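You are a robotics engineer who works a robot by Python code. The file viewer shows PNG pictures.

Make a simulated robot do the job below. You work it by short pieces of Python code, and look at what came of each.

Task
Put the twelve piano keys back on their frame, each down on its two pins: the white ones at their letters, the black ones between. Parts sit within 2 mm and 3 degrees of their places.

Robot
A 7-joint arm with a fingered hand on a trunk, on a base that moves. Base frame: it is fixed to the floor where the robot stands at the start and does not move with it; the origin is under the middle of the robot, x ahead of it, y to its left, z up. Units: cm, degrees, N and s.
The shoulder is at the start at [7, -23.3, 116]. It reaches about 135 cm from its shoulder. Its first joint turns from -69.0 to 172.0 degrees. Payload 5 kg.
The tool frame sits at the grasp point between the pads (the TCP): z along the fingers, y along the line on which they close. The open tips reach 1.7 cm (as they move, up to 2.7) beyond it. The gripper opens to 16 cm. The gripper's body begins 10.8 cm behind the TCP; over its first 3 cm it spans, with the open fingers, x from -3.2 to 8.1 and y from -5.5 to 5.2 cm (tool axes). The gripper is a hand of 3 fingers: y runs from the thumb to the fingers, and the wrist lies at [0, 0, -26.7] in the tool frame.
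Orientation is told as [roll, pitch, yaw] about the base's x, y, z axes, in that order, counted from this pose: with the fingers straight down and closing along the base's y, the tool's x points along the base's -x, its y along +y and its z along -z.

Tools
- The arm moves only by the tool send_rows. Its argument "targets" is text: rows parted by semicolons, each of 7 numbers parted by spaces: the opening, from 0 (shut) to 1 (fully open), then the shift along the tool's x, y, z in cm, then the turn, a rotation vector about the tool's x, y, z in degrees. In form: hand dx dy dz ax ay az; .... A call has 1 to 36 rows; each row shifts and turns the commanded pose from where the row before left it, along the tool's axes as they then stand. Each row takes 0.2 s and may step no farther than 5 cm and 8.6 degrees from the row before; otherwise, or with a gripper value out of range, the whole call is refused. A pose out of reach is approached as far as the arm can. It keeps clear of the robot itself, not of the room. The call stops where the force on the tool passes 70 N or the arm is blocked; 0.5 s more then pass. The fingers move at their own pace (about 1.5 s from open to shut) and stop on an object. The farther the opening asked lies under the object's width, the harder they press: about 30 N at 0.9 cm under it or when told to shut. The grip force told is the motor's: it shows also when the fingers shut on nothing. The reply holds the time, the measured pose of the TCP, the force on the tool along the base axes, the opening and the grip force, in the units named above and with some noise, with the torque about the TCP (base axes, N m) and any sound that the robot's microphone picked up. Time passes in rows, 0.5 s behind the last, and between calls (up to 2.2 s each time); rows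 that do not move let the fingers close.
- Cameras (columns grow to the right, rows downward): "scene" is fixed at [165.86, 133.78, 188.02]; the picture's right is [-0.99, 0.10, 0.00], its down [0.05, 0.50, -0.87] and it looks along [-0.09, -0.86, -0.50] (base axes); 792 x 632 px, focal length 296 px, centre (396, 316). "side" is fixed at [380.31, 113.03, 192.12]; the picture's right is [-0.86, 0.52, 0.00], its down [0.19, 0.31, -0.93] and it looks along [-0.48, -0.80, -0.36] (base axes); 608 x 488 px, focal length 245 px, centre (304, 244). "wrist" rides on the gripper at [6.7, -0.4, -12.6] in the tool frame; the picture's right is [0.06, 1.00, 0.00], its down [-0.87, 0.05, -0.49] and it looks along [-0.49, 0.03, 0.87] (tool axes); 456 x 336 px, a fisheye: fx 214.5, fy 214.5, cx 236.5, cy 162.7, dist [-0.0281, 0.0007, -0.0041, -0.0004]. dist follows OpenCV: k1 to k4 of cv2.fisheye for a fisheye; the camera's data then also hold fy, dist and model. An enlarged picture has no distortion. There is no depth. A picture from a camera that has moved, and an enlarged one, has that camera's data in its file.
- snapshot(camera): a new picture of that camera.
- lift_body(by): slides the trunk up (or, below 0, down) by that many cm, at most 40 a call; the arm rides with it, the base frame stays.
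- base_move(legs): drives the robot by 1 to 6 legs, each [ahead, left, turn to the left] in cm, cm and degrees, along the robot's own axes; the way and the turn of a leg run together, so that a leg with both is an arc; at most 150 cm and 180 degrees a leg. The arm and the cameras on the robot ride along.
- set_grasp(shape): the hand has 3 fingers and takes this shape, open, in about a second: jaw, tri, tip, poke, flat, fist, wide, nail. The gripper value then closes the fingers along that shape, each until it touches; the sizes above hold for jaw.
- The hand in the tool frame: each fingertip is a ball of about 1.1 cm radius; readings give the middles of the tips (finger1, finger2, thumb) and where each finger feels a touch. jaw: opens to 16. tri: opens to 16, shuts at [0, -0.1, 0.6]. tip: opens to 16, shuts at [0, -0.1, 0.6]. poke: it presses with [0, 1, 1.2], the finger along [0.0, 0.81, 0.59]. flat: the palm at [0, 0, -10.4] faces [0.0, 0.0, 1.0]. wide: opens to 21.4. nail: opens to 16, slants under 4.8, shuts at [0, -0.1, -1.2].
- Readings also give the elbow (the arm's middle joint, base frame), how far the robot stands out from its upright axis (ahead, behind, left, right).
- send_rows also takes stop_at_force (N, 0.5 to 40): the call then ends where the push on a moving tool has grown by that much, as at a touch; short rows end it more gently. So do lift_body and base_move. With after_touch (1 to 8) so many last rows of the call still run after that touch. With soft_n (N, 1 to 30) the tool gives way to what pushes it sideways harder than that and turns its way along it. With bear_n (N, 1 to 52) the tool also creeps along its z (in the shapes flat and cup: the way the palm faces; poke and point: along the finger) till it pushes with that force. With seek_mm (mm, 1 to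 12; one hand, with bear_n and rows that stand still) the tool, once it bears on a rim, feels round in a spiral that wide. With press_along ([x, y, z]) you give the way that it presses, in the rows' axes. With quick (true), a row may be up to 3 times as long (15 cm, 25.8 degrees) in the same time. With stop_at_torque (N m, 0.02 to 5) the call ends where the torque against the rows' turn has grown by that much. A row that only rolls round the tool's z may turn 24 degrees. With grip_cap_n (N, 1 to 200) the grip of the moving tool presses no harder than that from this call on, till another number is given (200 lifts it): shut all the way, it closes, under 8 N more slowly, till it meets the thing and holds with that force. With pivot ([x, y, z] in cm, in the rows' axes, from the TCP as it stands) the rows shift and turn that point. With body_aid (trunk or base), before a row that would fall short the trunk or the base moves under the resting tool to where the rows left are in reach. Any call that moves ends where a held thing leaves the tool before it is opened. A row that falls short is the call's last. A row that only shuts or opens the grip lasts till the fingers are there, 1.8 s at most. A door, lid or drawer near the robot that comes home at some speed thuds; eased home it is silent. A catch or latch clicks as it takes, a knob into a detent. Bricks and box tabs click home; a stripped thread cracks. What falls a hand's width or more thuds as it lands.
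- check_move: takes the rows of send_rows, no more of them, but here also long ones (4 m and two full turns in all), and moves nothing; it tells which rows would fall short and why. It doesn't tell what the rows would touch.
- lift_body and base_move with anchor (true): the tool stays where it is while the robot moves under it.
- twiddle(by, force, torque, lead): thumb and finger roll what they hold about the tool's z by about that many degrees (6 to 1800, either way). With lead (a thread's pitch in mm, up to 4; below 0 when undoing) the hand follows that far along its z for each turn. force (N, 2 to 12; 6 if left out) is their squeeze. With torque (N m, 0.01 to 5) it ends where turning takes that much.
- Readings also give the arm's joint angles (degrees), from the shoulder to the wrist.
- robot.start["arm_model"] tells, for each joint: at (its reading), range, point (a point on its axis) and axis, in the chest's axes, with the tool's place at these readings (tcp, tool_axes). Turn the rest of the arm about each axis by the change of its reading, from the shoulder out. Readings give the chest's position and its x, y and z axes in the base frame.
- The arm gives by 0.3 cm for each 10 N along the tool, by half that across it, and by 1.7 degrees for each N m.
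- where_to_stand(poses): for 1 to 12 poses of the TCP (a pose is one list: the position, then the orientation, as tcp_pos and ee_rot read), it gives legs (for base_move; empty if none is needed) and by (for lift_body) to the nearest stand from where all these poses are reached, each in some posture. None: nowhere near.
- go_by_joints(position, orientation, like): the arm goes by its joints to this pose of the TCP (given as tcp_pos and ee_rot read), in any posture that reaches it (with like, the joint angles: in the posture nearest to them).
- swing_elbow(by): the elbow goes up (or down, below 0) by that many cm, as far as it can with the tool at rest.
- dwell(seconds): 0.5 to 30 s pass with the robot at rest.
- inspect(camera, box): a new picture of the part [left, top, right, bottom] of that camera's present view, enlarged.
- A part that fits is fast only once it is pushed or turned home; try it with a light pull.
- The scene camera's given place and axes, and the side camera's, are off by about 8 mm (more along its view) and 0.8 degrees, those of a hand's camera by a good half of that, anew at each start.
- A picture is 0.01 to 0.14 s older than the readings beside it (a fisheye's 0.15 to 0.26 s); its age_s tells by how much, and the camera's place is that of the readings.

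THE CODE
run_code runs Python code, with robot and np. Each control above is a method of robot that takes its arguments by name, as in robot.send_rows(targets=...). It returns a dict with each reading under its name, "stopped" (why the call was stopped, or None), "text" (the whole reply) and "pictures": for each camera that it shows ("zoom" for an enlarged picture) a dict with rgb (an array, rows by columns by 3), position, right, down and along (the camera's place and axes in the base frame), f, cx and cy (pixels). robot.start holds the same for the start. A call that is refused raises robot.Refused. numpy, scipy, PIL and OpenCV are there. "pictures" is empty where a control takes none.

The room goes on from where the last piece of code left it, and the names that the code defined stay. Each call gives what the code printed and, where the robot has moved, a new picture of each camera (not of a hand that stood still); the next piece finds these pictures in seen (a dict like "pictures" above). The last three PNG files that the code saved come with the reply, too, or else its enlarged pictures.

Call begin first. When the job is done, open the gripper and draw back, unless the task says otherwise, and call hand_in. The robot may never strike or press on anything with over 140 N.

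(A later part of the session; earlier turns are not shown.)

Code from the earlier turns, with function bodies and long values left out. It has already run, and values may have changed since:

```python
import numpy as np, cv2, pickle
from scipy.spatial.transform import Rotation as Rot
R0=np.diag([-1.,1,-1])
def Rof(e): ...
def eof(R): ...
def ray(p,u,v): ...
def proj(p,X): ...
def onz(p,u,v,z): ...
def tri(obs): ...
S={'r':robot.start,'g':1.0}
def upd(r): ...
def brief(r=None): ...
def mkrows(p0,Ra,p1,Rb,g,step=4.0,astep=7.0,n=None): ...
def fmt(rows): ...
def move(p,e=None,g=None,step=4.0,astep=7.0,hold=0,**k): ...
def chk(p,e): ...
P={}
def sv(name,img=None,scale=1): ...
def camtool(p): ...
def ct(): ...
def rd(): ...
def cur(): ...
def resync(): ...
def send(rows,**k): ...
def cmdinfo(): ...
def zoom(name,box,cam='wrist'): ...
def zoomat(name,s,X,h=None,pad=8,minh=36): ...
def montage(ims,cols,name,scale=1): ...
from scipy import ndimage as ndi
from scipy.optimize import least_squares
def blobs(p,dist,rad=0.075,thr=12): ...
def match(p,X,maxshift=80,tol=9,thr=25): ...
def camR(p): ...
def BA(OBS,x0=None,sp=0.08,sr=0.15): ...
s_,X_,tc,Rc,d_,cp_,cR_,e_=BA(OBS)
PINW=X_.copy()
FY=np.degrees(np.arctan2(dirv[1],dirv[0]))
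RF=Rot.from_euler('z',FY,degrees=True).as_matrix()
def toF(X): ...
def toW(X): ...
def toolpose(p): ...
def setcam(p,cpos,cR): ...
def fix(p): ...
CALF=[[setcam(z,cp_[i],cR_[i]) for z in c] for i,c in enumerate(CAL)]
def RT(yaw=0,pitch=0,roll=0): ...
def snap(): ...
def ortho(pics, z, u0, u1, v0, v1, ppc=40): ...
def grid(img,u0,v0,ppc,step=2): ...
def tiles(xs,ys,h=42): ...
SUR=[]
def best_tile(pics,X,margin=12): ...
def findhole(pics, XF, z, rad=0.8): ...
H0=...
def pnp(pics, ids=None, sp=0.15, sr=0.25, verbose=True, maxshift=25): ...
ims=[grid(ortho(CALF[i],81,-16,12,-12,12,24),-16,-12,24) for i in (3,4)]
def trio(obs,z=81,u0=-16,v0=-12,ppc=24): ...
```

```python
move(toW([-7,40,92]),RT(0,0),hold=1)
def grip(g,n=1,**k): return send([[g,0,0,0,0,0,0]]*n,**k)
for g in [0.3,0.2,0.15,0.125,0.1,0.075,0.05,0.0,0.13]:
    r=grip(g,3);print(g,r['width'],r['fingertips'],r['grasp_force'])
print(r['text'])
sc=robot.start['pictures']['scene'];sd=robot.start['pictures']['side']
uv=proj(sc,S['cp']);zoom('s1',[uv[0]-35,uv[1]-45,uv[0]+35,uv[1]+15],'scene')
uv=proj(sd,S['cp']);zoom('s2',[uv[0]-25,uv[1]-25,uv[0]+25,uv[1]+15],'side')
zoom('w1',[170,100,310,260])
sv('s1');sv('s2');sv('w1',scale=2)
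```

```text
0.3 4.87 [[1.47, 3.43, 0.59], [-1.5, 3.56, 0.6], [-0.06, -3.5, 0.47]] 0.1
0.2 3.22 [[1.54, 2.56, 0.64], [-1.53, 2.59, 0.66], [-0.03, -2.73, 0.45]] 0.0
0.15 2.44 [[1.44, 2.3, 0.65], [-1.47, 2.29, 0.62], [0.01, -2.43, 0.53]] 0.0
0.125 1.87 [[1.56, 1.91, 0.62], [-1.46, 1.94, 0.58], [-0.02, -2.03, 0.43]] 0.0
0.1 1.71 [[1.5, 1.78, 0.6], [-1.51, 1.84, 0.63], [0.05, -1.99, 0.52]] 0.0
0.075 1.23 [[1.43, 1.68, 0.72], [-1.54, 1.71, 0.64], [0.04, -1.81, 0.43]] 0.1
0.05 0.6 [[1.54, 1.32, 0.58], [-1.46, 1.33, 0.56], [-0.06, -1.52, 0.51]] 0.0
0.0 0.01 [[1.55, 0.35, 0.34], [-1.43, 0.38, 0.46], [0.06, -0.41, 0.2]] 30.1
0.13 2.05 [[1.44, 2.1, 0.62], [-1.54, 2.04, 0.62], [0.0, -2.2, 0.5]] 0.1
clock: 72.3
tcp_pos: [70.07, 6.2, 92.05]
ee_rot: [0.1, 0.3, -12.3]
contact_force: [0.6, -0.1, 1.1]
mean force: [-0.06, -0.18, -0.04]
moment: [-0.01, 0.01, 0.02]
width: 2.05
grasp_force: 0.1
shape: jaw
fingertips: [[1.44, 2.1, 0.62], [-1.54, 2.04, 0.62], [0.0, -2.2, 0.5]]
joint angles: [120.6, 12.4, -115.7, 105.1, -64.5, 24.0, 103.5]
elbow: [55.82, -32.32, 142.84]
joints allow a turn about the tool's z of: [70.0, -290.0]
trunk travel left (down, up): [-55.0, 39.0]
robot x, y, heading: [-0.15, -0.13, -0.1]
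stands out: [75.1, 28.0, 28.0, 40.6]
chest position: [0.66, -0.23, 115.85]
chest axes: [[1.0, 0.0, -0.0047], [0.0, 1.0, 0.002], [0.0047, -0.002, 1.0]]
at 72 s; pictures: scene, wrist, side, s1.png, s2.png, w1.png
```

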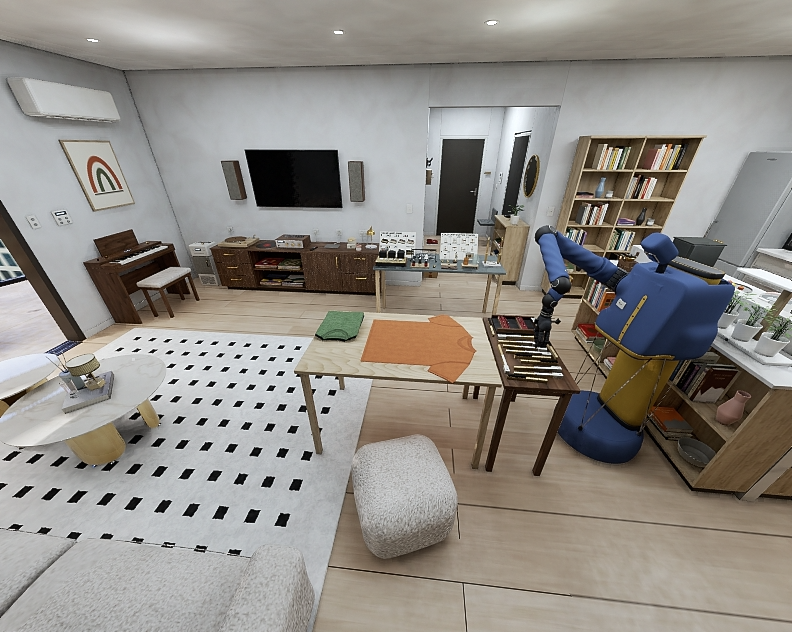

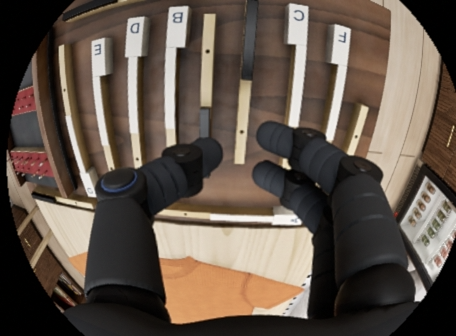

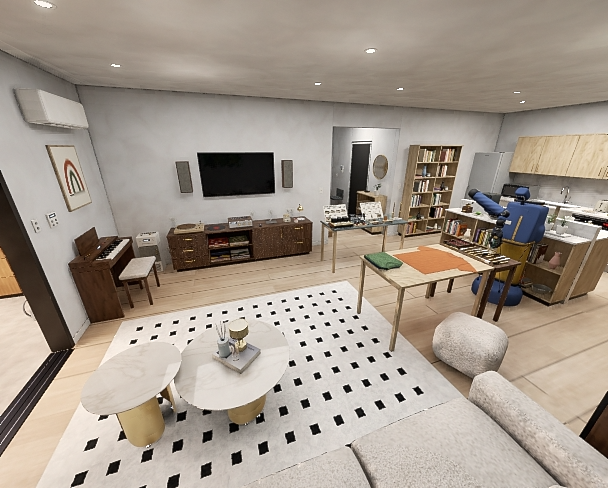

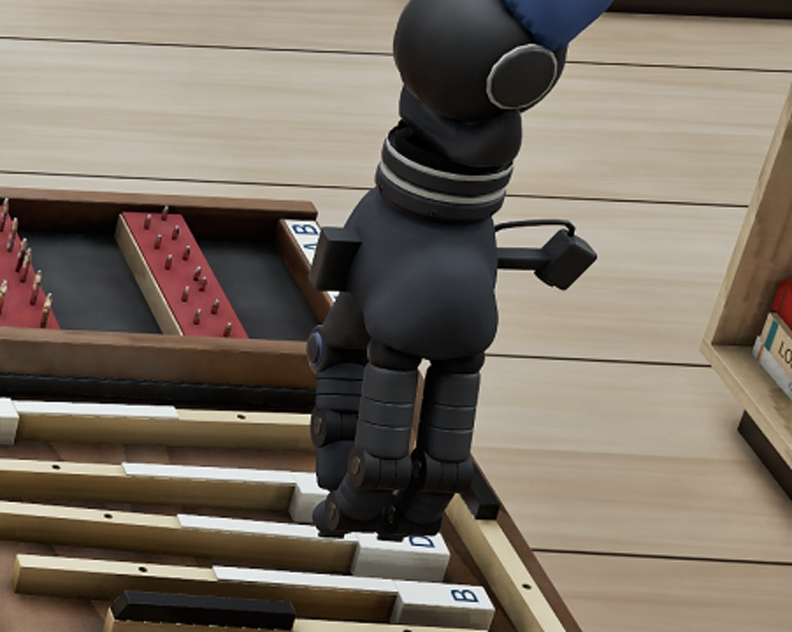

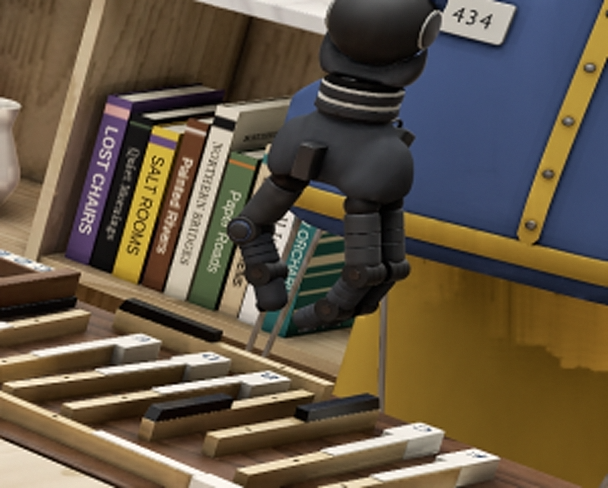

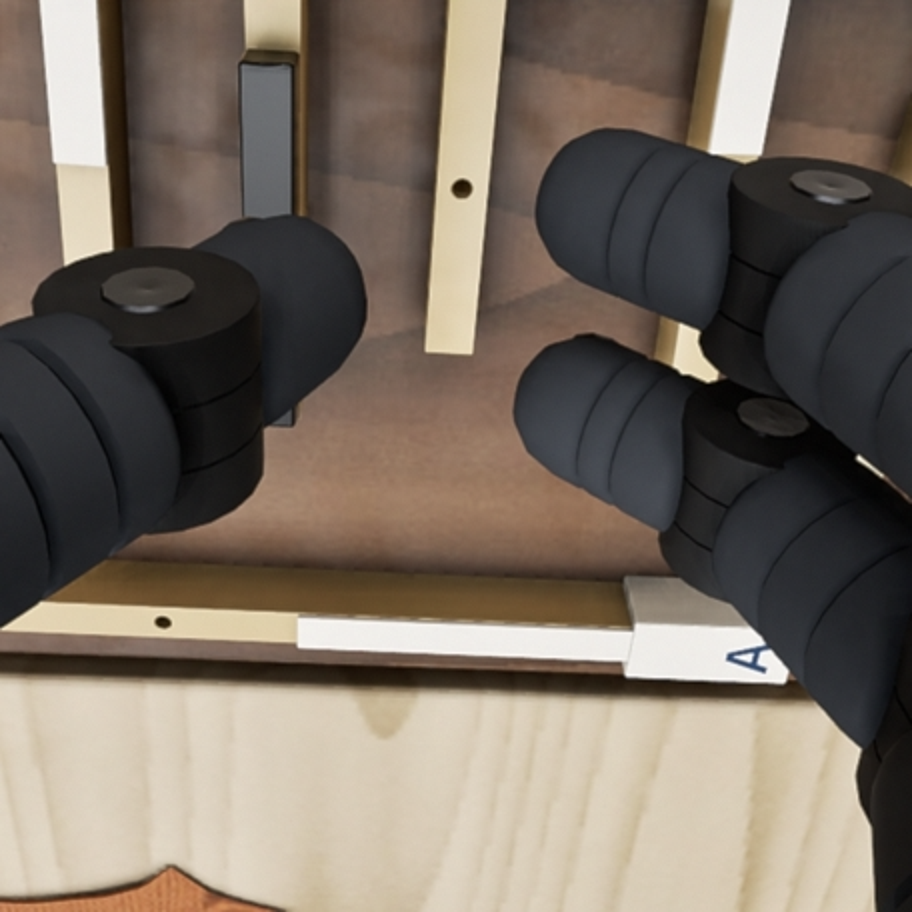

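```python
def toolray(p,u,v):
    d=np.array([(u-p['cx'])/p['f'],(v-p['cy'])/p['f'],1.]);d=Rc@d;return tc,d/np.linalg.norm(d)
def ontool(p,u,v,ax,val):
    o,d=toolray(p,u,v);return o+d*(val-o[ax])/d[ax]
p=P['w1']
print('f1 cap',ontool(p,415,93,0,2.75),'f2 cap',ontool(p,386,208,0,-0.25),'thumb cap',ontool(p,74,144,0,1.35))
print('f1 ball',ontool(p,304,101,0,1.5),'f2 ball',ontool(p,288,201,0,-1.5),'thumb ball',ontool(p,143,148,0,0))
move(toW([-7,40,100]),RT(90,0),hold=1)
ims=[]
for sh in ['jaw','tri','tip','nail','wide']:
    r=upd(robot.set_grasp(shape=sh))
    r=grip(0.11 if sh!='wide' else 0.08,3);print(sh,r['width'],r['fingertips'])
    uv=proj(sc,S['cp']);ims.append(zoom(None,[uv[0]-20,uv[1]-28,uv[0]+20,uv[1]+8],'scene')['rgb'])
montage(ims,3,'m1',0.55)
```

```text
f1 cap [ 2.75    3.7772 -1.3512] f2 cap [-0.25    3.8422 -1.1858] thumb cap [ 1.35   -3.3677 -1.7184]
f1 ball [1.5    1.9438 1.0261] f2 ball [-1.5     1.8816  0.919 ] thumb ball [ 0.     -2.1976  0.8591]
jaw 1.82 [[1.51, 1.87, 0.62], [-1.46, 1.89, 0.6], [0.05, -2.11, 0.38]]
tri 1.79 [[1.49, 1.91, 0.61], [-1.52, 1.94, 0.58], [0.02, -2.06, 0.55]]
tip 1.63 [[1.51, 1.87, 0.59], [-1.52, 1.85, 0.73], [0.01, -2.09, 0.49]]
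nail 1.81 [[1.44, 1.91, -1.22], [-1.42, 1.95, -1.16], [0.0, -2.08, -1.29]]
wide 1.59 [[1.46, 1.89, 0.73], [-1.58, 1.81, 0.59], [0.02, -2.07, 0.54]]
at 97 s; pictures: scene, wrist, side, m1.png
```

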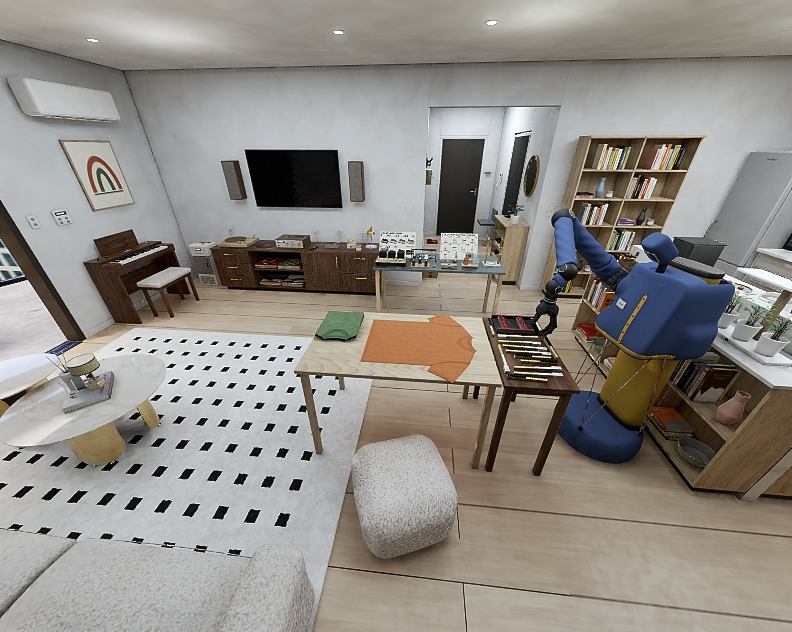

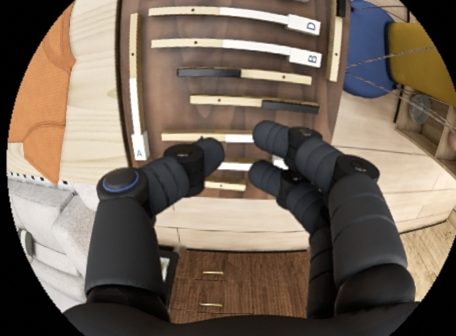

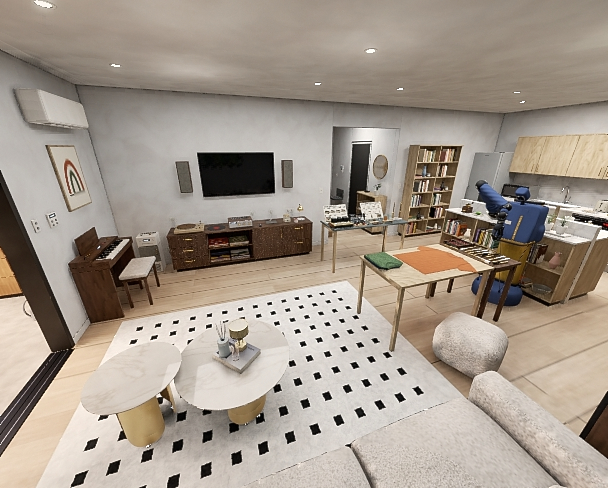

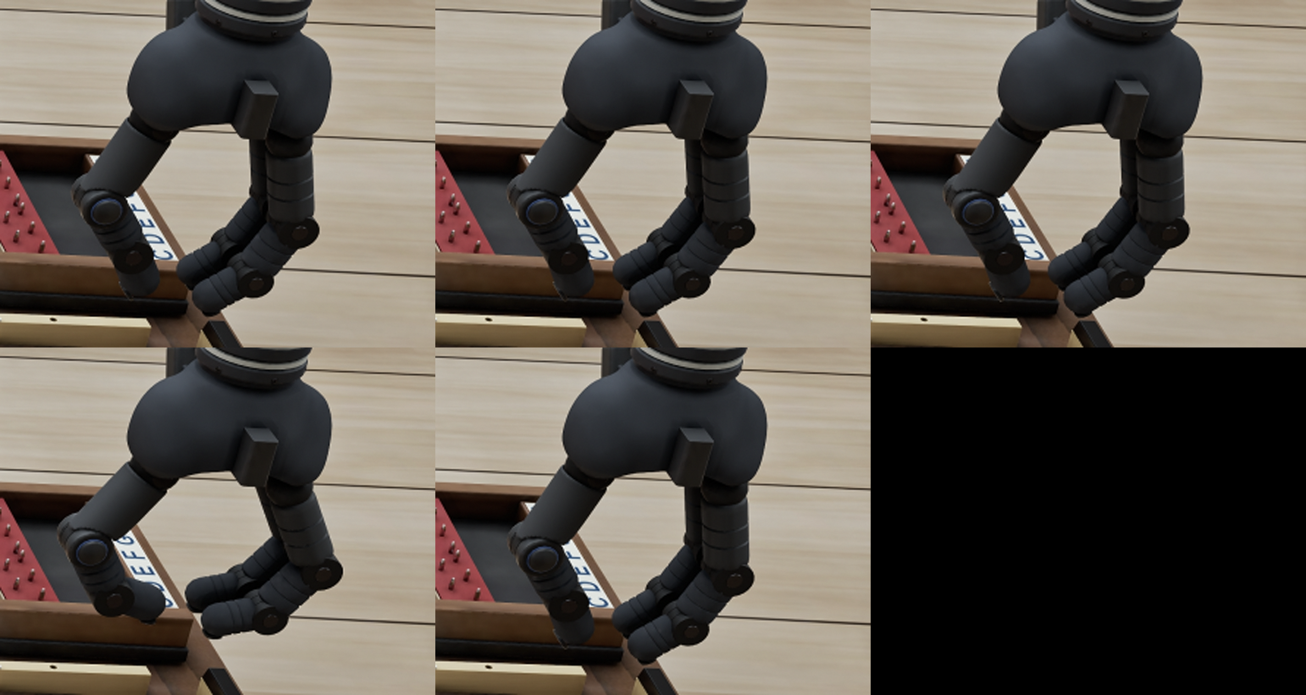

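```python
upd(robot.set_grasp(shape='jaw'));S['g']=1.0
ZT=77.87;ZK=79.9
move(toW([-7.1,46.8,90]),RT(1.5,0),g=0.2)
move(toW([-7.1,46.8,86]),RT(1.5,0),g=0.2,hold=4);upd(robot.dwell(seconds=0.5));cmdinfo()
def keyT(u,v,yaw,z=ZK):
    T=np.eye(4);T[:3,:3]=Rot.from_euler('z',FY+yaw,degrees=True).as_matrix();T[:3,3]=toW([u,v,z]);return T
def ap(T,X): return np.asarray(X,float)@T[:3,:3].T+T[:3,3]
def sample(pics,W,gain=False):
    out=np.full(W.shape[:-1]+(3,),np.nan,np.float32);best=np.zeros(W.shape[:-1])
    for p in pics:
        uv=(proj(p,W)-0.5).astype(np.float32);h,w=p['rgb'].shape[:2]
        m=np.minimum(np.minimum(uv[...,0],w-1-uv[...,0]),np.minimum(uv[...,1],h-1-uv[...,1]))
        if p.get('model')=='fisheye': m=np.minimum(m,1.5)
        m=np.where((W-p['position'])@p['along']>0,m,-1)
        im=cv2.remap(p['rgb'].astype(np.float32),uv[...,0],uv[...,1],cv2.INTER_CUBIC)
        k=(m>1)&(m>best);out[k]=im[k];best[k]=m[k]
    return out
def keyortho(pics,T,x0,x1,y0=-3,y1=3,ppc=40,z=0):
    Y,X=np.meshgrid(np.arange(y0,y1,1/ppc)+.5/ppc,np.arange(x0,x1,1/ppc)+.5/ppc)
    return np.nan_to_num(sample(pics,ap(T,np.stack([X,Y,np.full_like(X,z)],-1)))).clip(0,255).astype(np.uint8)
def keypics(T,xs,h=40):
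    s=fix(snap());out=[]
    for x in xs:
        uv=proj(s,ap(T,[x,0,0]));uv[1]=np.clip(uv[1],h,336-h)
        out.append(fix(zoom(None,[uv[0]-h,uv[1]-h,uv[0]+h,uv[1]+h])))
    return out
T=keyT(-1.65,46.93,1.5)
pics=keypics(T,[-17,-12.5,-6.5,2.5])
print([p['f'] for p in pics])
montage([p['rgb'] for p in pics],2,'m1')
sv('o1',np.rot90(grid(keyortho(pics,T,-21,9,ppc=45),-21,-3,45,1)))
```

```text
cmd [71.35 12.92 86.  ] [  0.    -0.   -10.58] rd-cmd [ 0.12 -0.01 -0.03] [-0.02 -0.1  -0.22]
[768.3, 824.4, 1126.1, 1154.9]
at 103 s; pictures: scene, wrist, side, m1.png, o1.png
```

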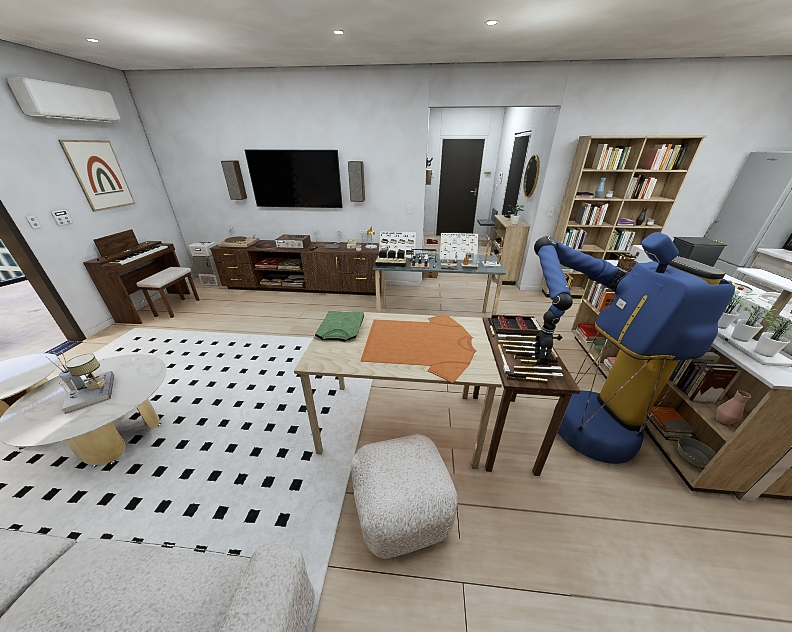

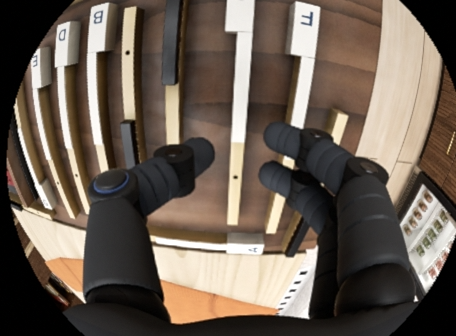

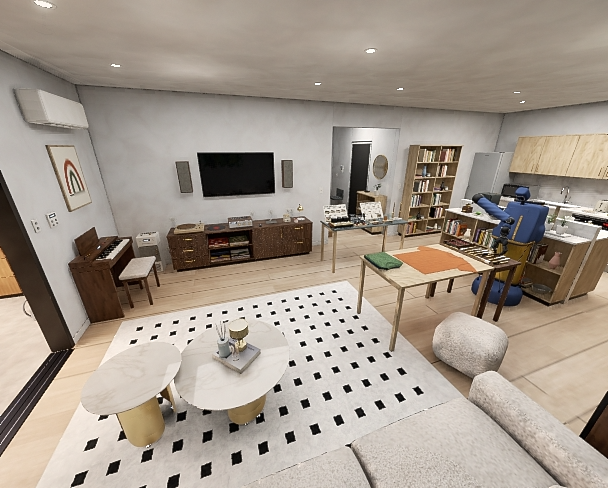

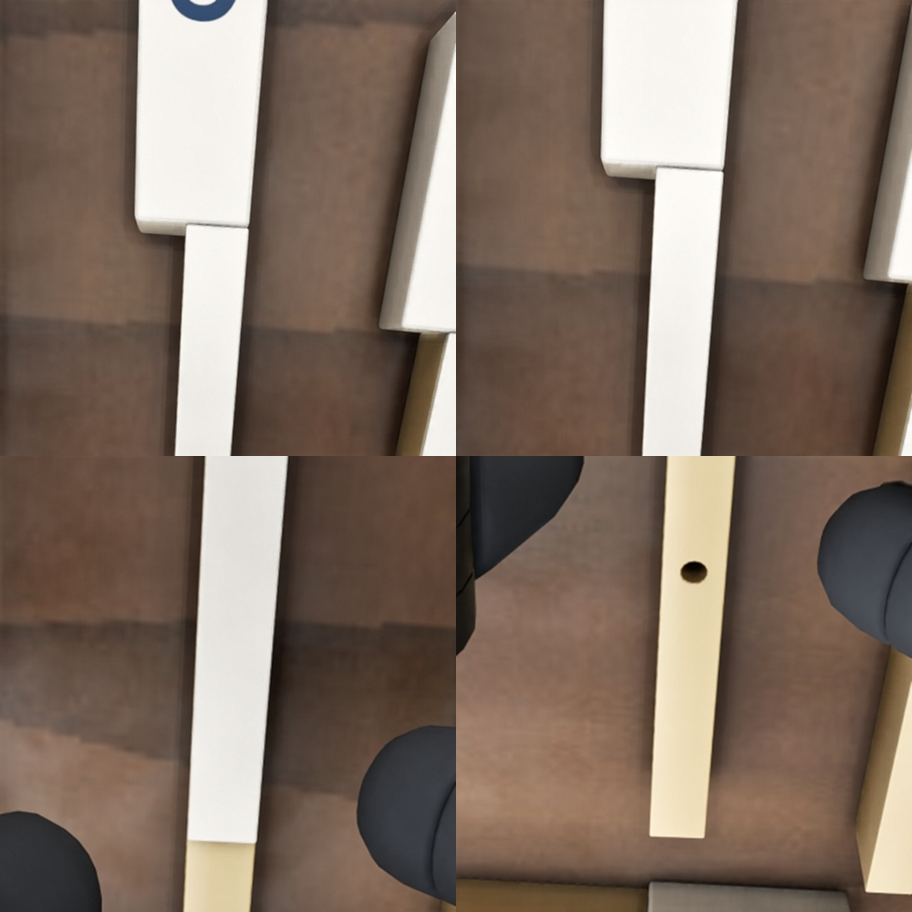

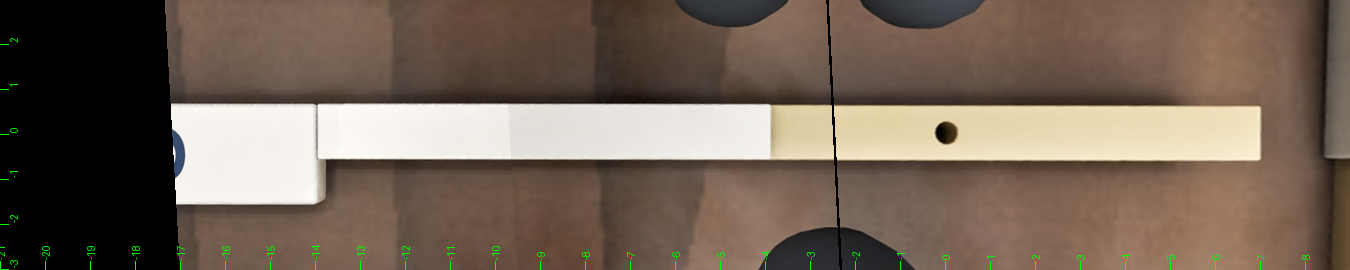

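```python
def profile(pics,T,c,n,t,half=0.3,L=0.4,ds=0.01):
    # profile across an edge: centre c, normal n, tangent t (key frame); uses a single picture
    c=np.array(c,float);n=np.array(n,float);t=np.array(t,float)
    s=np.arange(-half,half+1e-9,ds);w=np.linspace(-L/2,L/2,15)
    X=c+s[:,None,None]*n+w[None,:,None]*t;W=ap(T,X)
    best=None
    for p in pics:
        if p.get('model')=='fisheye' or ((W-p['position'])@p['along']).min()<=0: continue
        uv=proj(p,W);m=min(uv.min(),456-uv.max())
        if m>2 and (best is None or m>best[0]): best=(m,p,uv)
    if best is None: return None
    m,p,uv=best;uv=(uv-0.5).astype(np.float32)
    return s,cv2.remap(p['rgb'].astype(np.float32),uv[...,0],uv[...,1],cv2.INTER_CUBIC).mean(1),p
def edge(pics,T,c,n,t,half=0.3,L=0.4,ch=(.3,.4,.3),mode='fall',minc=25,first=False):
    r=profile(pics,T,c,n,t,half,L)
    if r is None: return None
    s,I,p=r;g=I@np.array(ch)
    if mode=='line': d=ndi.gaussian_filter1d(g,2.0,order=2)*10
    else: d=ndi.gaussian_filter1d(g,1.5,order=1)*(-1 if mode=='fall' else 1)
    d[:3]=0;d[-3:]=0;i=d.argmax()
    if first:
        pk=[j for j in range(3,len(d)-3) if d[j]>=d[j-1] and d[j]>=d[j+1] and d[j]>0.35*d[i]]
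        if pk: i=pk[0]
    if d[i]*6<minc or i<=3 or i>=len(d)-4: return None
    o=s[i]+0.01*0.5*(d[i-1]-d[i+1])/(d[i-1]-2*d[i]+d[i+1])
    return o,ap(T,np.array(c,float)+o*np.array(n,float)),p['position']
def hole(pics,T,rad=0.55,c0=(0,0)):
    best=None
    for p in pics:
        if p.get('model')=='fisheye': continue
        uv=proj(p,ap(T,[[c0[0]+a,c0[1]+b,0] for a in(-rad,rad) for b in(-rad,rad)]));m=min(uv.min(),456-uv.max())
        if m>2 and (best is None or m>best[0]): best=(m,p)
    if best is None: return None
    p=best[1];ppc=80
    g=keyortho([p],T,c0[0]-rad,c0[0]+rad,c0[1]-rad,c0[1]+rad,ppc).astype(float)[...,:2].mean(2)
    Lg=ndi.gaussian_laplace(g,0.16*ppc);k=int(0.2*ppc);Lg[:k]=0;Lg[-k:]=0;Lg[:,:k]=0;Lg[:,-k:]=0
    v,u=np.unravel_index(Lg.argmax(),Lg.shape)
    yy,xx=np.mgrid[:g.shape[0],:g.shape[1]];rr=np.hypot(yy-v,xx-u);m=rr<0.4*ppc
    ring=np.median(g[m&(rr>0.32*ppc)]);dark=np.percentile(g[rr<0.2*ppc],75)
    if ring-dark<40: return None
    w=np.clip((ring-g)/(ring-dark)*2.5-0.75,0,1)*m
    c=np.array([(w*yy).sum(),(w*xx).sum()])/w.sum();X=np.array([c0[0]-rad+(c[0]+.5)/ppc,c0[1]-rad+(c[1]+.5)/ppc,0])
    return X,ap(T,X),p['position'],2*np.sqrt(w.sum()/np.pi)/ppc
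def dump(pics,T,xs,trans):
    print('cam',ap(np.linalg.inv(T),pics[-1]['position']).round(2))
    for x in xs:
        a=edge(pics,T,[x,.6,0],[0,1,0],[1,0,0],half=.4,first=True);b=edge(pics,T,[x,-.6,0],[0,-1,0],[1,0,0],half=.4,first=True)
        if a and b: print(x,'+y %.3f -y %.3f mid %.3f w %.3f'%(.6+a[0],-.6-b[0],(a[0]-b[0])/2,1.2+a[0]+b[0]))
    h=hole(pics,T);print('hole',h and (h[0].round(3),round(h[3],3)))
    for x,kw in trans:
        e=[edge(pics,T,[x,y,0],[1,0,0],[0,1,0],L=.25,half=.4,**kw) for y in(-.3,.3)]
        print(x,[a and round(x+a[0],3) for a in e])
TW=[(7,{}),(-4,dict(ch=(0,0,1))),(-14,dict(mode='line',minc=5))]
dump(pics,T,[-13,-10,-7,-4.6,-3.2,-1,2,6],TW)
print('A key');dump(SUR[1],keyT(9.7,32.6,-90.9),[-12,-7,-4.6,-3.2,-1,2,6],TW)
print('E key');dump(SUR[1],keyT(2.0,21.3,0),[-12,-7,-4.6,-3.2,-1,2,6],TW)
print('B key');dump(SUR[1],keyT(-0.6,31.5,-1.8),[-12,-7,-4.6,-3.2,-1,2,6],TW)
print('k2 key');dump(SUR[1],keyT(-4.4,40.5,-1.0),[-6,-3,-1,2,4],[(4.5,{})])
print('k1 key');dump(SUR[1],keyT(-13.95,36.15,180),[-6,-3,-1,2,4],[(4.5,{})])
```

```text
cam [-12.11  -0.69  18.3 ]
-13 +y 0.696 -y -0.536 mid 0.080 w 1.233
-10 +y 0.695 -y -0.542 mid 0.077 w 1.237
-7 +y 0.691 -y -0.546 mid 0.073 w 1.237
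-4.6 +y 0.687 -y -0.549 mid 0.069 w 1.236
-3.2 +y 0.666 -y -0.550 mid 0.058 w 1.216
-1 +y 0.655 -y -0.561 mid 0.047 w 1.217
2 +y 0.651 -y -0.566 mid 0.042 w 1.217
6 +y 0.638 -y -0.568 mid 0.035 w 1.206
hole (array([0.03 , 0.046, 0.   ]), np.float64(0.498))
7 [np.float64(7.015), np.float64(7.02)]
-4 [np.float64(-3.875), np.float64(-3.873)]
-14 [np.float64(-13.958), np.float64(-13.959)]
A key
cam [  1.61 -18.2   29.72]
-12 +y 0.631 -y -0.605 mid 0.013 w 1.236
-7 +y 0.673 -y -0.551 mid 0.061 w 1.224
-4.6 +y 0.698 -y -0.529 mid 0.085 w 1.227
-3.2 +y 0.578 -y -0.638 mid -0.030 w 1.216
-1 +y 0.592 -y -0.614 mid -0.011 w 1.206
2 +y 0.625 -y -0.587 mid 0.019 w 1.212
6 +y 0.655 -y -0.554 mid 0.051 w 1.209
hole None
7 [np.float64(6.964), np.float64(6.965)]
-4 [np.float64(-4.028), np.float64(-4.034)]
-14 [None, None]
E key
cam [-10.53   9.98  29.72]
-12 +y 0.514 -y -0.695 mid -0.090 w 1.209
-7 +y 0.525 -y -0.693 mid -0.084 w 1.217
-4.6 +y 0.524 -y -0.694 mid -0.085 w 1.218
-3.2 +y 0.585 -y -0.618 mid -0.017 w 1.202
-1 +y 0.587 -y -0.617 mid -0.015 w 1.204
2 +y 0.587 -y -0.616 mid -0.015 w 1.203
6 +y 0.589 -y -0.614 mid -0.013 w 1.203
hole (array([-0.037, -0.018,  0.   ]), np.float64(0.497))
7 [np.float64(6.943), np.float64(6.944)]
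-4 [np.float64(-3.991), np.float64(-3.993)]
-14 [np.float64(-14.018), np.float64(-14.023)]
B key
cam [-7.91 -0.47 29.72]
-12 +y 0.655 -y -0.570 mid 0.043 w 1.225
-7 +y 0.645 -y -0.578 mid 0.033 w 1.222
-4.6 +y 0.640 -y -0.583 mid 0.028 w 1.223
2 +y 0.617 -y -0.594 mid 0.012 w 1.211
6 +y 0.608 -y -0.602 mid 0.003 w 1.210
hole (array([0.007, 0.013, 0.   ]), np.float64(0.495))
7 [np.float64(6.985), np.float64(6.985)]
-4 [np.float64(-3.96), np.float64(-3.962)]
-14 [np.float64(-13.996), np.float64(-13.997)]
k2 key
cam [-3.96 -9.29 29.72]
-6 +y 0.564 -y -0.654 mid -0.045 w 1.218
-3 +y 0.593 -y -0.625 mid -0.016 w 1.219
-1 +y 0.611 -y -0.605 mid 0.003 w 1.217
2 +y 0.651 -y -0.567 mid 0.042 w 1.218
4 +y 0.671 -y -0.549 mid 0.061 w 1.220
hole (array([-0.012,  0.001,  0.   ]), np.float64(0.494))
4.5 [np.float64(4.482), np.float64(4.479)]
k1 key
cam [-5.42  4.87 29.72]
-6 +y 0.642 -y -0.576 mid 0.033 w 1.218
-3 +y 0.627 -y -0.589 mid 0.019 w 1.216
-1 +y 0.618 -y -0.598 mid 0.010 w 1.216
2 +y 0.600 -y -0.621 mid -0.010 w 1.221
4 +y 0.589 -y -0.630 mid -0.020 w 1.220
hole (array([-0.009,  0.005,  0.   ]), np.float64(0.492))
4.5 [np.float64(4.464), np.float64(4.466)]
at 103 s; pictures: none, as the robot has not moved
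```

```python
PF=toF(PINW);PF[:,0]=[-11.5]*7+[-10]*5+[0]*7+[2.5]*5
vv=(PF[:12,1]+PF[12:,1])/2*1.0018;PF[:,1]=np.r_[vv,vv];PF[:12,2]=82.427;PF[12:,2]=83.93;PINW=toW(PF);print(vv)
ZS=83.43 # wood top when seated
def model(kind):
    E=[] # c,n,t,kw,sigma
    if kind=='w':
        sides=[(x,.2) for x in(-13.2,-11.8,-10.4,-9,-7.6,-6.2,-4.8)]+[(x,0) for x in(-3,-1.6,0,1.6,3.2,4.8,6.3)]
        tr=[(7,0,{}),(-4,.2,dict(ch=(0,0,1))),(-14,.2,dict(mode='line',minc=4))]
    else:
        sides=[(x,0) for x in BLK['sides']]
        tr=[(4.5,0,{})]
    for x,z in sides:
        for sg in(1,-1): E.append(([x,.6*sg,z],[0,sg,0],[1,0,0],dict(first=True,L=.5),0.008))
    for x,z,kw in tr:
        for y in(-.4,-.13,.13,.4): E.append(([x,y,z],[1,0,0],[0,1,0],dict(L=.2,**kw),0.006))
    if kind=='b': E+=BLK['extra']
    return E
BLK=dict(sides=(-5,-3.8,-2.6,-1.4,0,1.4,2.7,3.9),extra=[])
def dT(x):
    D=np.eye(4);D[:3,:3]=Rot.from_rotvec(x[3:],degrees=True).as_matrix();D[:3,3]=x[:3];return D
def fitkey(pics,T0,kind,prior=(1,1,.15,.5,.3,3),halves=(.5,.2,.12),verbose=True,Tp=None):
    T=T0.copy();Tp=T0 if Tp is None else Tp
    for half in halves:
        ob=[]
        for c,n,t,kw,sg in model(kind):
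            kw=dict(kw)
            if half>.3 and 'first' in kw: kw['first']=False
            e=edge(pics,T,c,n,t,half=half,**kw)
            if e: ob.append((np.r_[c,n,e[1],e[2],sg*(3 if half>.3 else 1),abs(n[1])]))
        h=hole(pics,T,rad=.45+half)
        if h:
            for n in([1,0,0],[0,1,0]): ob.append(np.r_[0,0,0,n,h[1],h[2],0.004*(3 if half>.3 else 1),0])
        ob=np.array(ob)
        def res(x):
            Ti=np.linalg.inv(Tp@dT(x[:6]));q=ap(Ti,ob[:,6:9]);o=ap(Ti,ob[:,9:12]);d=q-o
            X=o+d*((ob[:,2]-o[:,2])/d[:,2])[:,None]
            return ((X-ob[:,:3])*ob[:,3:6]).sum(1)-x[6]*ob[:,13]
        def f(x):
            e=res(x)/ob[:,12];e=e/(1+e**2/4)**0.4
            return np.r_[e,x[:6]/np.array(prior),(x[6]-0.006)/0.004]
        D=np.linalg.inv(Tp)@T;x0=np.r_[D[:3,3],Rot.from_matrix(D[:3,:3]).as_rotvec(degrees=True),0.006]
        s0=least_squares(lambda x:np.r_[res(x)/ob[:,12],x[:6]/np.array(prior),(x[6]-0.006)/0.004],x0,loss='soft_l1',f_scale=2)
        s=least_squares(f,s0.x);T=Tp@dT(s.x[:6])
    e=res(s.x);sd=np.sqrt(np.diag(np.linalg.inv(s.jac.T@s.jac)))
    if verbose: print('fit n',len(ob),'/',len(model(kind))+2,'hole',h is not None,'d',s.x[:7].round(3),'sd',sd[:6].round(3),'res med %.4f n>0.03: %d'%(np.median(abs(e)),(abs(e)>.03).sum()))
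    S['lastres']=np.c_[ob[:,:5],e]
    return T
def showF(T,lab=''):
    e=Rot.from_matrix(RF.T@T[:3,:3]).as_euler('xyz',degrees=True);print(lab,'hole uvz',toF(T[:3,3]).round(3),'rpy',e.round(2))
def mkT(p,R): T=np.eye(4);T[:3,:3]=R;T[:3,3]=p;return T
Tk=fitkey(pics,T,'w');showF(Tk)
Tt=mkT(*toolpose(pics[0]))
print('key in tool',(np.linalg.inv(Tt)@Tk).round(3))
```

```text
[ 7.5559  4.6986  1.8443  0.5049 -2.1803 -4.8673 -7.5563  6.1275  3.2708 -0.8375 -3.5233 -6.2118]
fit n 42 / 42 hole True d [ 0.056  0.049 -0.04   0.079 -0.016 -0.121  0.01 ] sd [0.002 0.002 0.005 0.349 0.032 0.015] res med 0.0015 n>0.03: 0
 hole uvz [-1.595 46.98  79.86 ] rpy [ 0.08 -0.02  1.38]
key in tool [[-1.     0.004 -0.003 -5.435]
 [ 0.004  1.     0.003  0.164]
 [ 0.003  0.003 -1.     6.029]
 [ 0.     0.     0.     1.   ]]
at 103 s; pictures: none, as the robot has not moved
```

```python
def intool(pic,Tk): # key pose in the tool frame, through the camera only
    Tc=mkT(pic['position'],camR(pic));return mkT(tc,Rc)@np.linalg.inv(Tc)@Tk
def showT(K,lab='in tool'):
    e=Rot.from_matrix(R0@K[:3,:3]).as_euler('xyz',degrees=True);print(lab,K[:3,3].round(3),'rpy',e.round(2))
def cmdT(): return mkT(S['cp'],S['cR'])
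def goT(T,**k): return move(T[:3,3],T[:3,:3],**k)
def settle(t=0.5): return upd(robot.dwell(seconds=t))
def pickpose(K,gx,gy=-0.05,gz=0.3):
    # K: key in tool now. returns commanded pose that puts key point (gx,0,0) at tool (0,gy,gz)
    Tw=cmdT()@K;yaw=np.degrees(np.arctan2(Tw[1,0],Tw[0,0]))
    R=Rot.from_euler('z',yaw,degrees=True).as_matrix()@R0
    return mkT(ap(Tw,[gx,0,0])-R@np.array([0,gy,gz]),R)
K=intool(pics[0],Tk);showT(K)
G=pickpose(K,-5.5);print(toF(G[:3,3]),eof(G[:3,:3]))
move(G[:3,3]+[0,0,2.2],G[:3,:3],g=0.12,step=1.5,hold=3);settle();brief()
pics=keypics(Tk,[-12.5,-6.5,2.5]);Tk2=fitkey(pics,Tk,'w',prior=(1,1,.5,.5,.5,3));showF(Tk2);K=intool(pics[0],Tk2);showT(K)
print(S['r']['fingertips'])
montage([p['rgb'] for p in pics],3,'m1')
```

```text
in tool [-5.417  0.041  6.165] rpy [0.01 0.   0.06]
[-7.1852 46.8829 80.1349] [  0.       0.     -10.5151]
t 105.4 p [71.2, 12.94, 82.34] e [0.0, -0.1, -10.8] F [0.3, 0.1, -0.1] M [0.0, -0.02, 0.03] w 1.95 gf 0.0 stop None
fit n 40 / 42 hole True d [-0.006 -0.016 -0.061 -0.021 -0.193 -0.012  0.01 ] sd [0.002 0.002 0.004 0.316 0.026 0.015] res med 0.0013 n>0.03: 0
 hole uvz [-1.601 46.964 79.799] rpy [ 0.06 -0.21  1.37]
in tool [-5.633  0.046  2.59 ] rpy [ 0.06 -0.13  0.09]
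[[1.52, 1.94, 0.61], [-1.47, 2.05, 0.66], [-0.01, -2.1, 0.5]]
at 105 s; pictures: scene, wrist, side, m1.png
```

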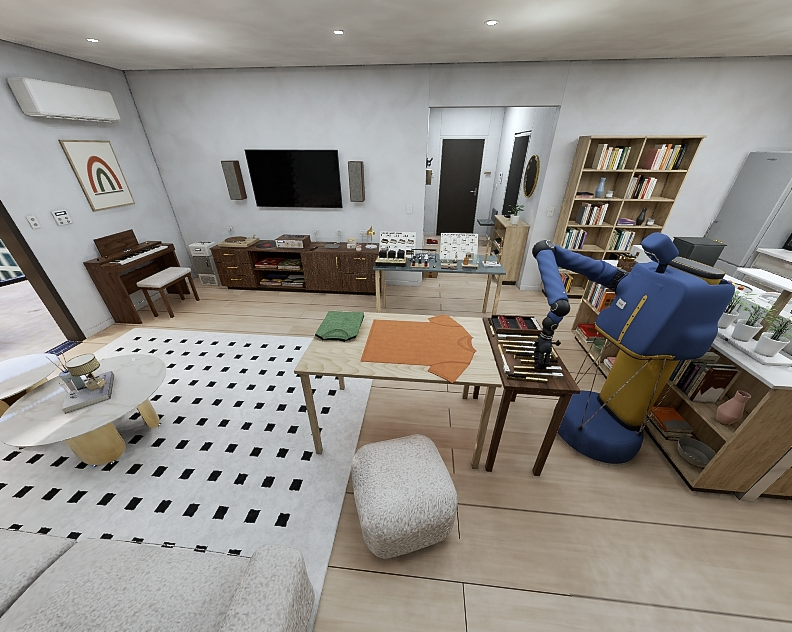

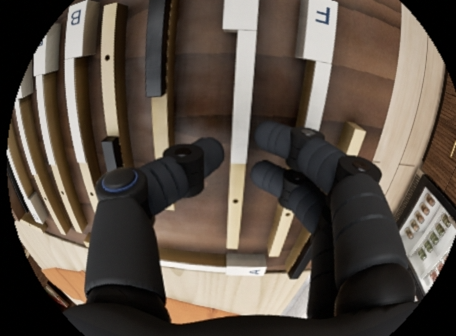

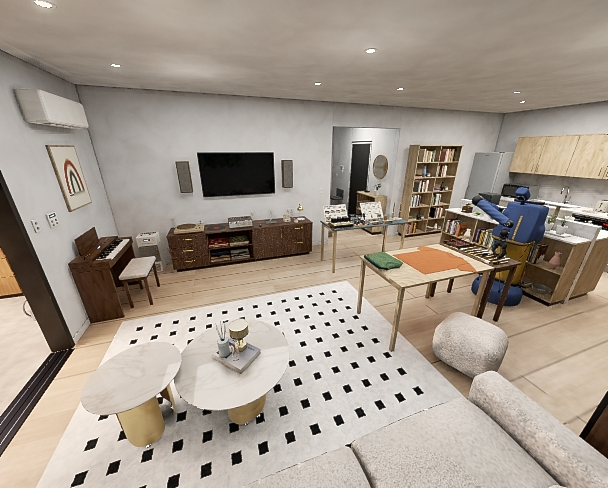

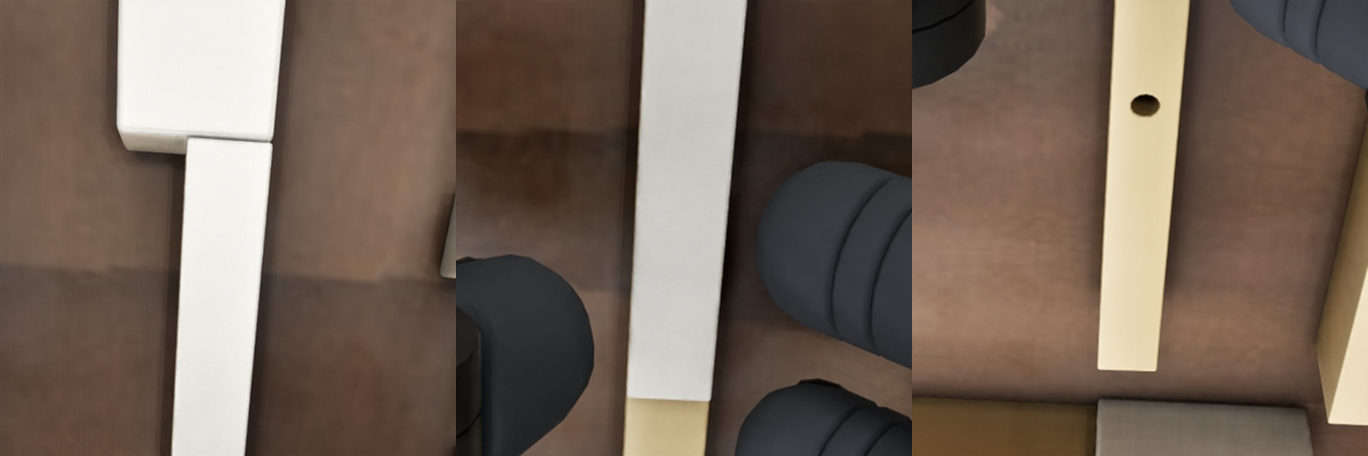

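```python
G=pickpose(K,-5.5,gy=-0.05,gz=0.3)
r=goT(G,step=0.5,hold=2,stop_at_force=4);brief();print(r['text'])
r=grip(0.0,2,grip_cap_n=6);brief();print(r['fingertips'])
r=grip(0.0,3,grip_cap_n=12);brief();print(r['text'])
def inhand(K0,kind,xs=None,prior=(1,1,.5,2,1,3),**k):
    s=fix(snap());T0=mkT(s['position'],camR(s))@np.linalg.inv(mkT(tc,Rc))@K0
    pics=keypics(T0,xs or ([-12.5,-6.5,2.5] if kind=='w' else [-12,-6.5,0.5]))
    T=fitkey(pics,T0,kind,prior=prior,**k);K=intool(pics[0],T);showT(K);S['pics']=pics;S['T']=T
    return K
K0=np.linalg.inv(G)@cmdT()@np.linalg.inv(cmdT())@G@mkT([-5.5,-0.05,0.3],R0)
K1=inhand(K0,'w')
r=move(S['cp']+[0,0,5],step=0.8,hold=3);settle();brief()
K2=inhand(K1,'w')
montage([p['rgb'] for p in S['pics']],3,'m1')
```

```text
t 107.0 p [71.56, 13.02, 80.05] e [0.0, -0.1, -10.8] F [-0.7, 0.0, 0.0] M [0.03, 0.01, -0.02] w 1.95 gf 0.0 stop None
clock: 107.0
tcp_pos: [71.56, 13.02, 80.05]
ee_rot: [0.0, -0.1, -10.8]
contact_force: [-0.7, 0.0, 0.0]
mean force: [-0.16, -0.1, 0.34]
moment: [0.03, 0.01, -0.02]
width: 1.95
grasp_force: 0.0
shape: jaw
fingertips: [[1.52, 1.94, 0.61], [-1.47, 2.05, 0.66], [-0.01, -2.1, 0.5]]
joint angles: [110.9, 4.7, -118.1, 97.9, -61.4, 16.9, 103.1]
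elbow: [60.41, -24.58, 134.72]
joints allow a turn about the tool's z of: [70.0, -290.0]
trunk travel left (down, up): [-55.0, 39.0]
robot x, y, heading: [-0.15, -0.13, -0.1]
stands out: [76.4, 28.0, 28.0, 33.0]
chest position: [0.51, -0.18, 116.0]
chest axes: [[1.0, 0.0, -0.005], [0.0, 1.0, 0.0015], [0.005, -0.0015, 1.0]]
t 108.2 p [71.58, 13.06, 80.03] e [0.0, -0.1, -10.8] F [0.9, 0.2, -0.1] M [-0.02, 0.04, 0.01] w 0.99 gf 5.6 stop None
[[1.47, 1.52, 0.7], [-1.5, 1.54, 0.54], [-0.03, -1.6, 0.48]]
t 109.0 p [71.58, 13.06, 80.03] e [0.0, -0.1, -10.8] F [0.1, 0.4, -0.1] M [0.02, 0.02, -0.01] w 0.92 gf 12.2 stop None
clock: 109.0
tcp_pos: [71.58, 13.06, 80.03]
ee_rot: [0.0, -0.1, -10.8]
contact_force: [0.1, 0.4, -0.1]
mean force: [0.36, 0.3, 0.04]
moment: [0.02, 0.02, -0.01]
width: 0.92
grasp_force: 12.2
shape: jaw
fingertips: [[1.44, 1.38, 0.59], [-1.51, 1.43, 0.59], [-0.05, -1.45, 0.4]]
touch: [[1.48, 0.62, 0.55], [-1.47, 0.55, 0.54], [0.01, -0.59, 0.48]]
joint angles: [110.9, 4.6, -118.1, 97.8, -61.4, 16.9, 103.1]
elbow: [60.04, -24.77, 134.53]
joints allow a turn about the tool's z of: [70.0, -290.0]
trunk travel left (down, up): [-55.0, 39.0]
robot x, y, heading: [-0.15, -0.13, -0.1]
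stands out: [76.4, 28.0, 28.0, 33.0]
chest position: [0.51, -0.18, 116.0]
chest axes: [[1.0, 0.0, -0.005], [0.0, 1.0, 0.0014], [0.005, -0.0014, 1.0]]
fit n 38 / 42 hole True d [-0.129 -0.002  0.106 -1.759 -0.239  0.105  0.006] sd [0.002 0.002 0.003 0.332 0.021 0.016] res med 0.0015 n>0.03: 0
in tool [-5.371 -0.052  0.194] rpy [-1.76 -0.24  0.11]
t 111.6 p [71.51, 12.82, 84.99] e [0.0, -0.1, -10.8] F [0.0, -0.3, -0.1] M [0.02, 0.0, 0.01] w 0.84 gf 11.7 stop None
fit n 33 / 42 hole True d [ 0.004 -0.    -0.043  0.011  0.276  0.003  0.004] sd [0.003 0.002 0.006 0.724 0.071 0.022] res med 0.0024 n>0.03: 1
in tool [-5.375 -0.053  0.237] rpy [-1.75  0.04  0.1 ]
at 112 s; pictures: scene, wrist, side, m1.png
```

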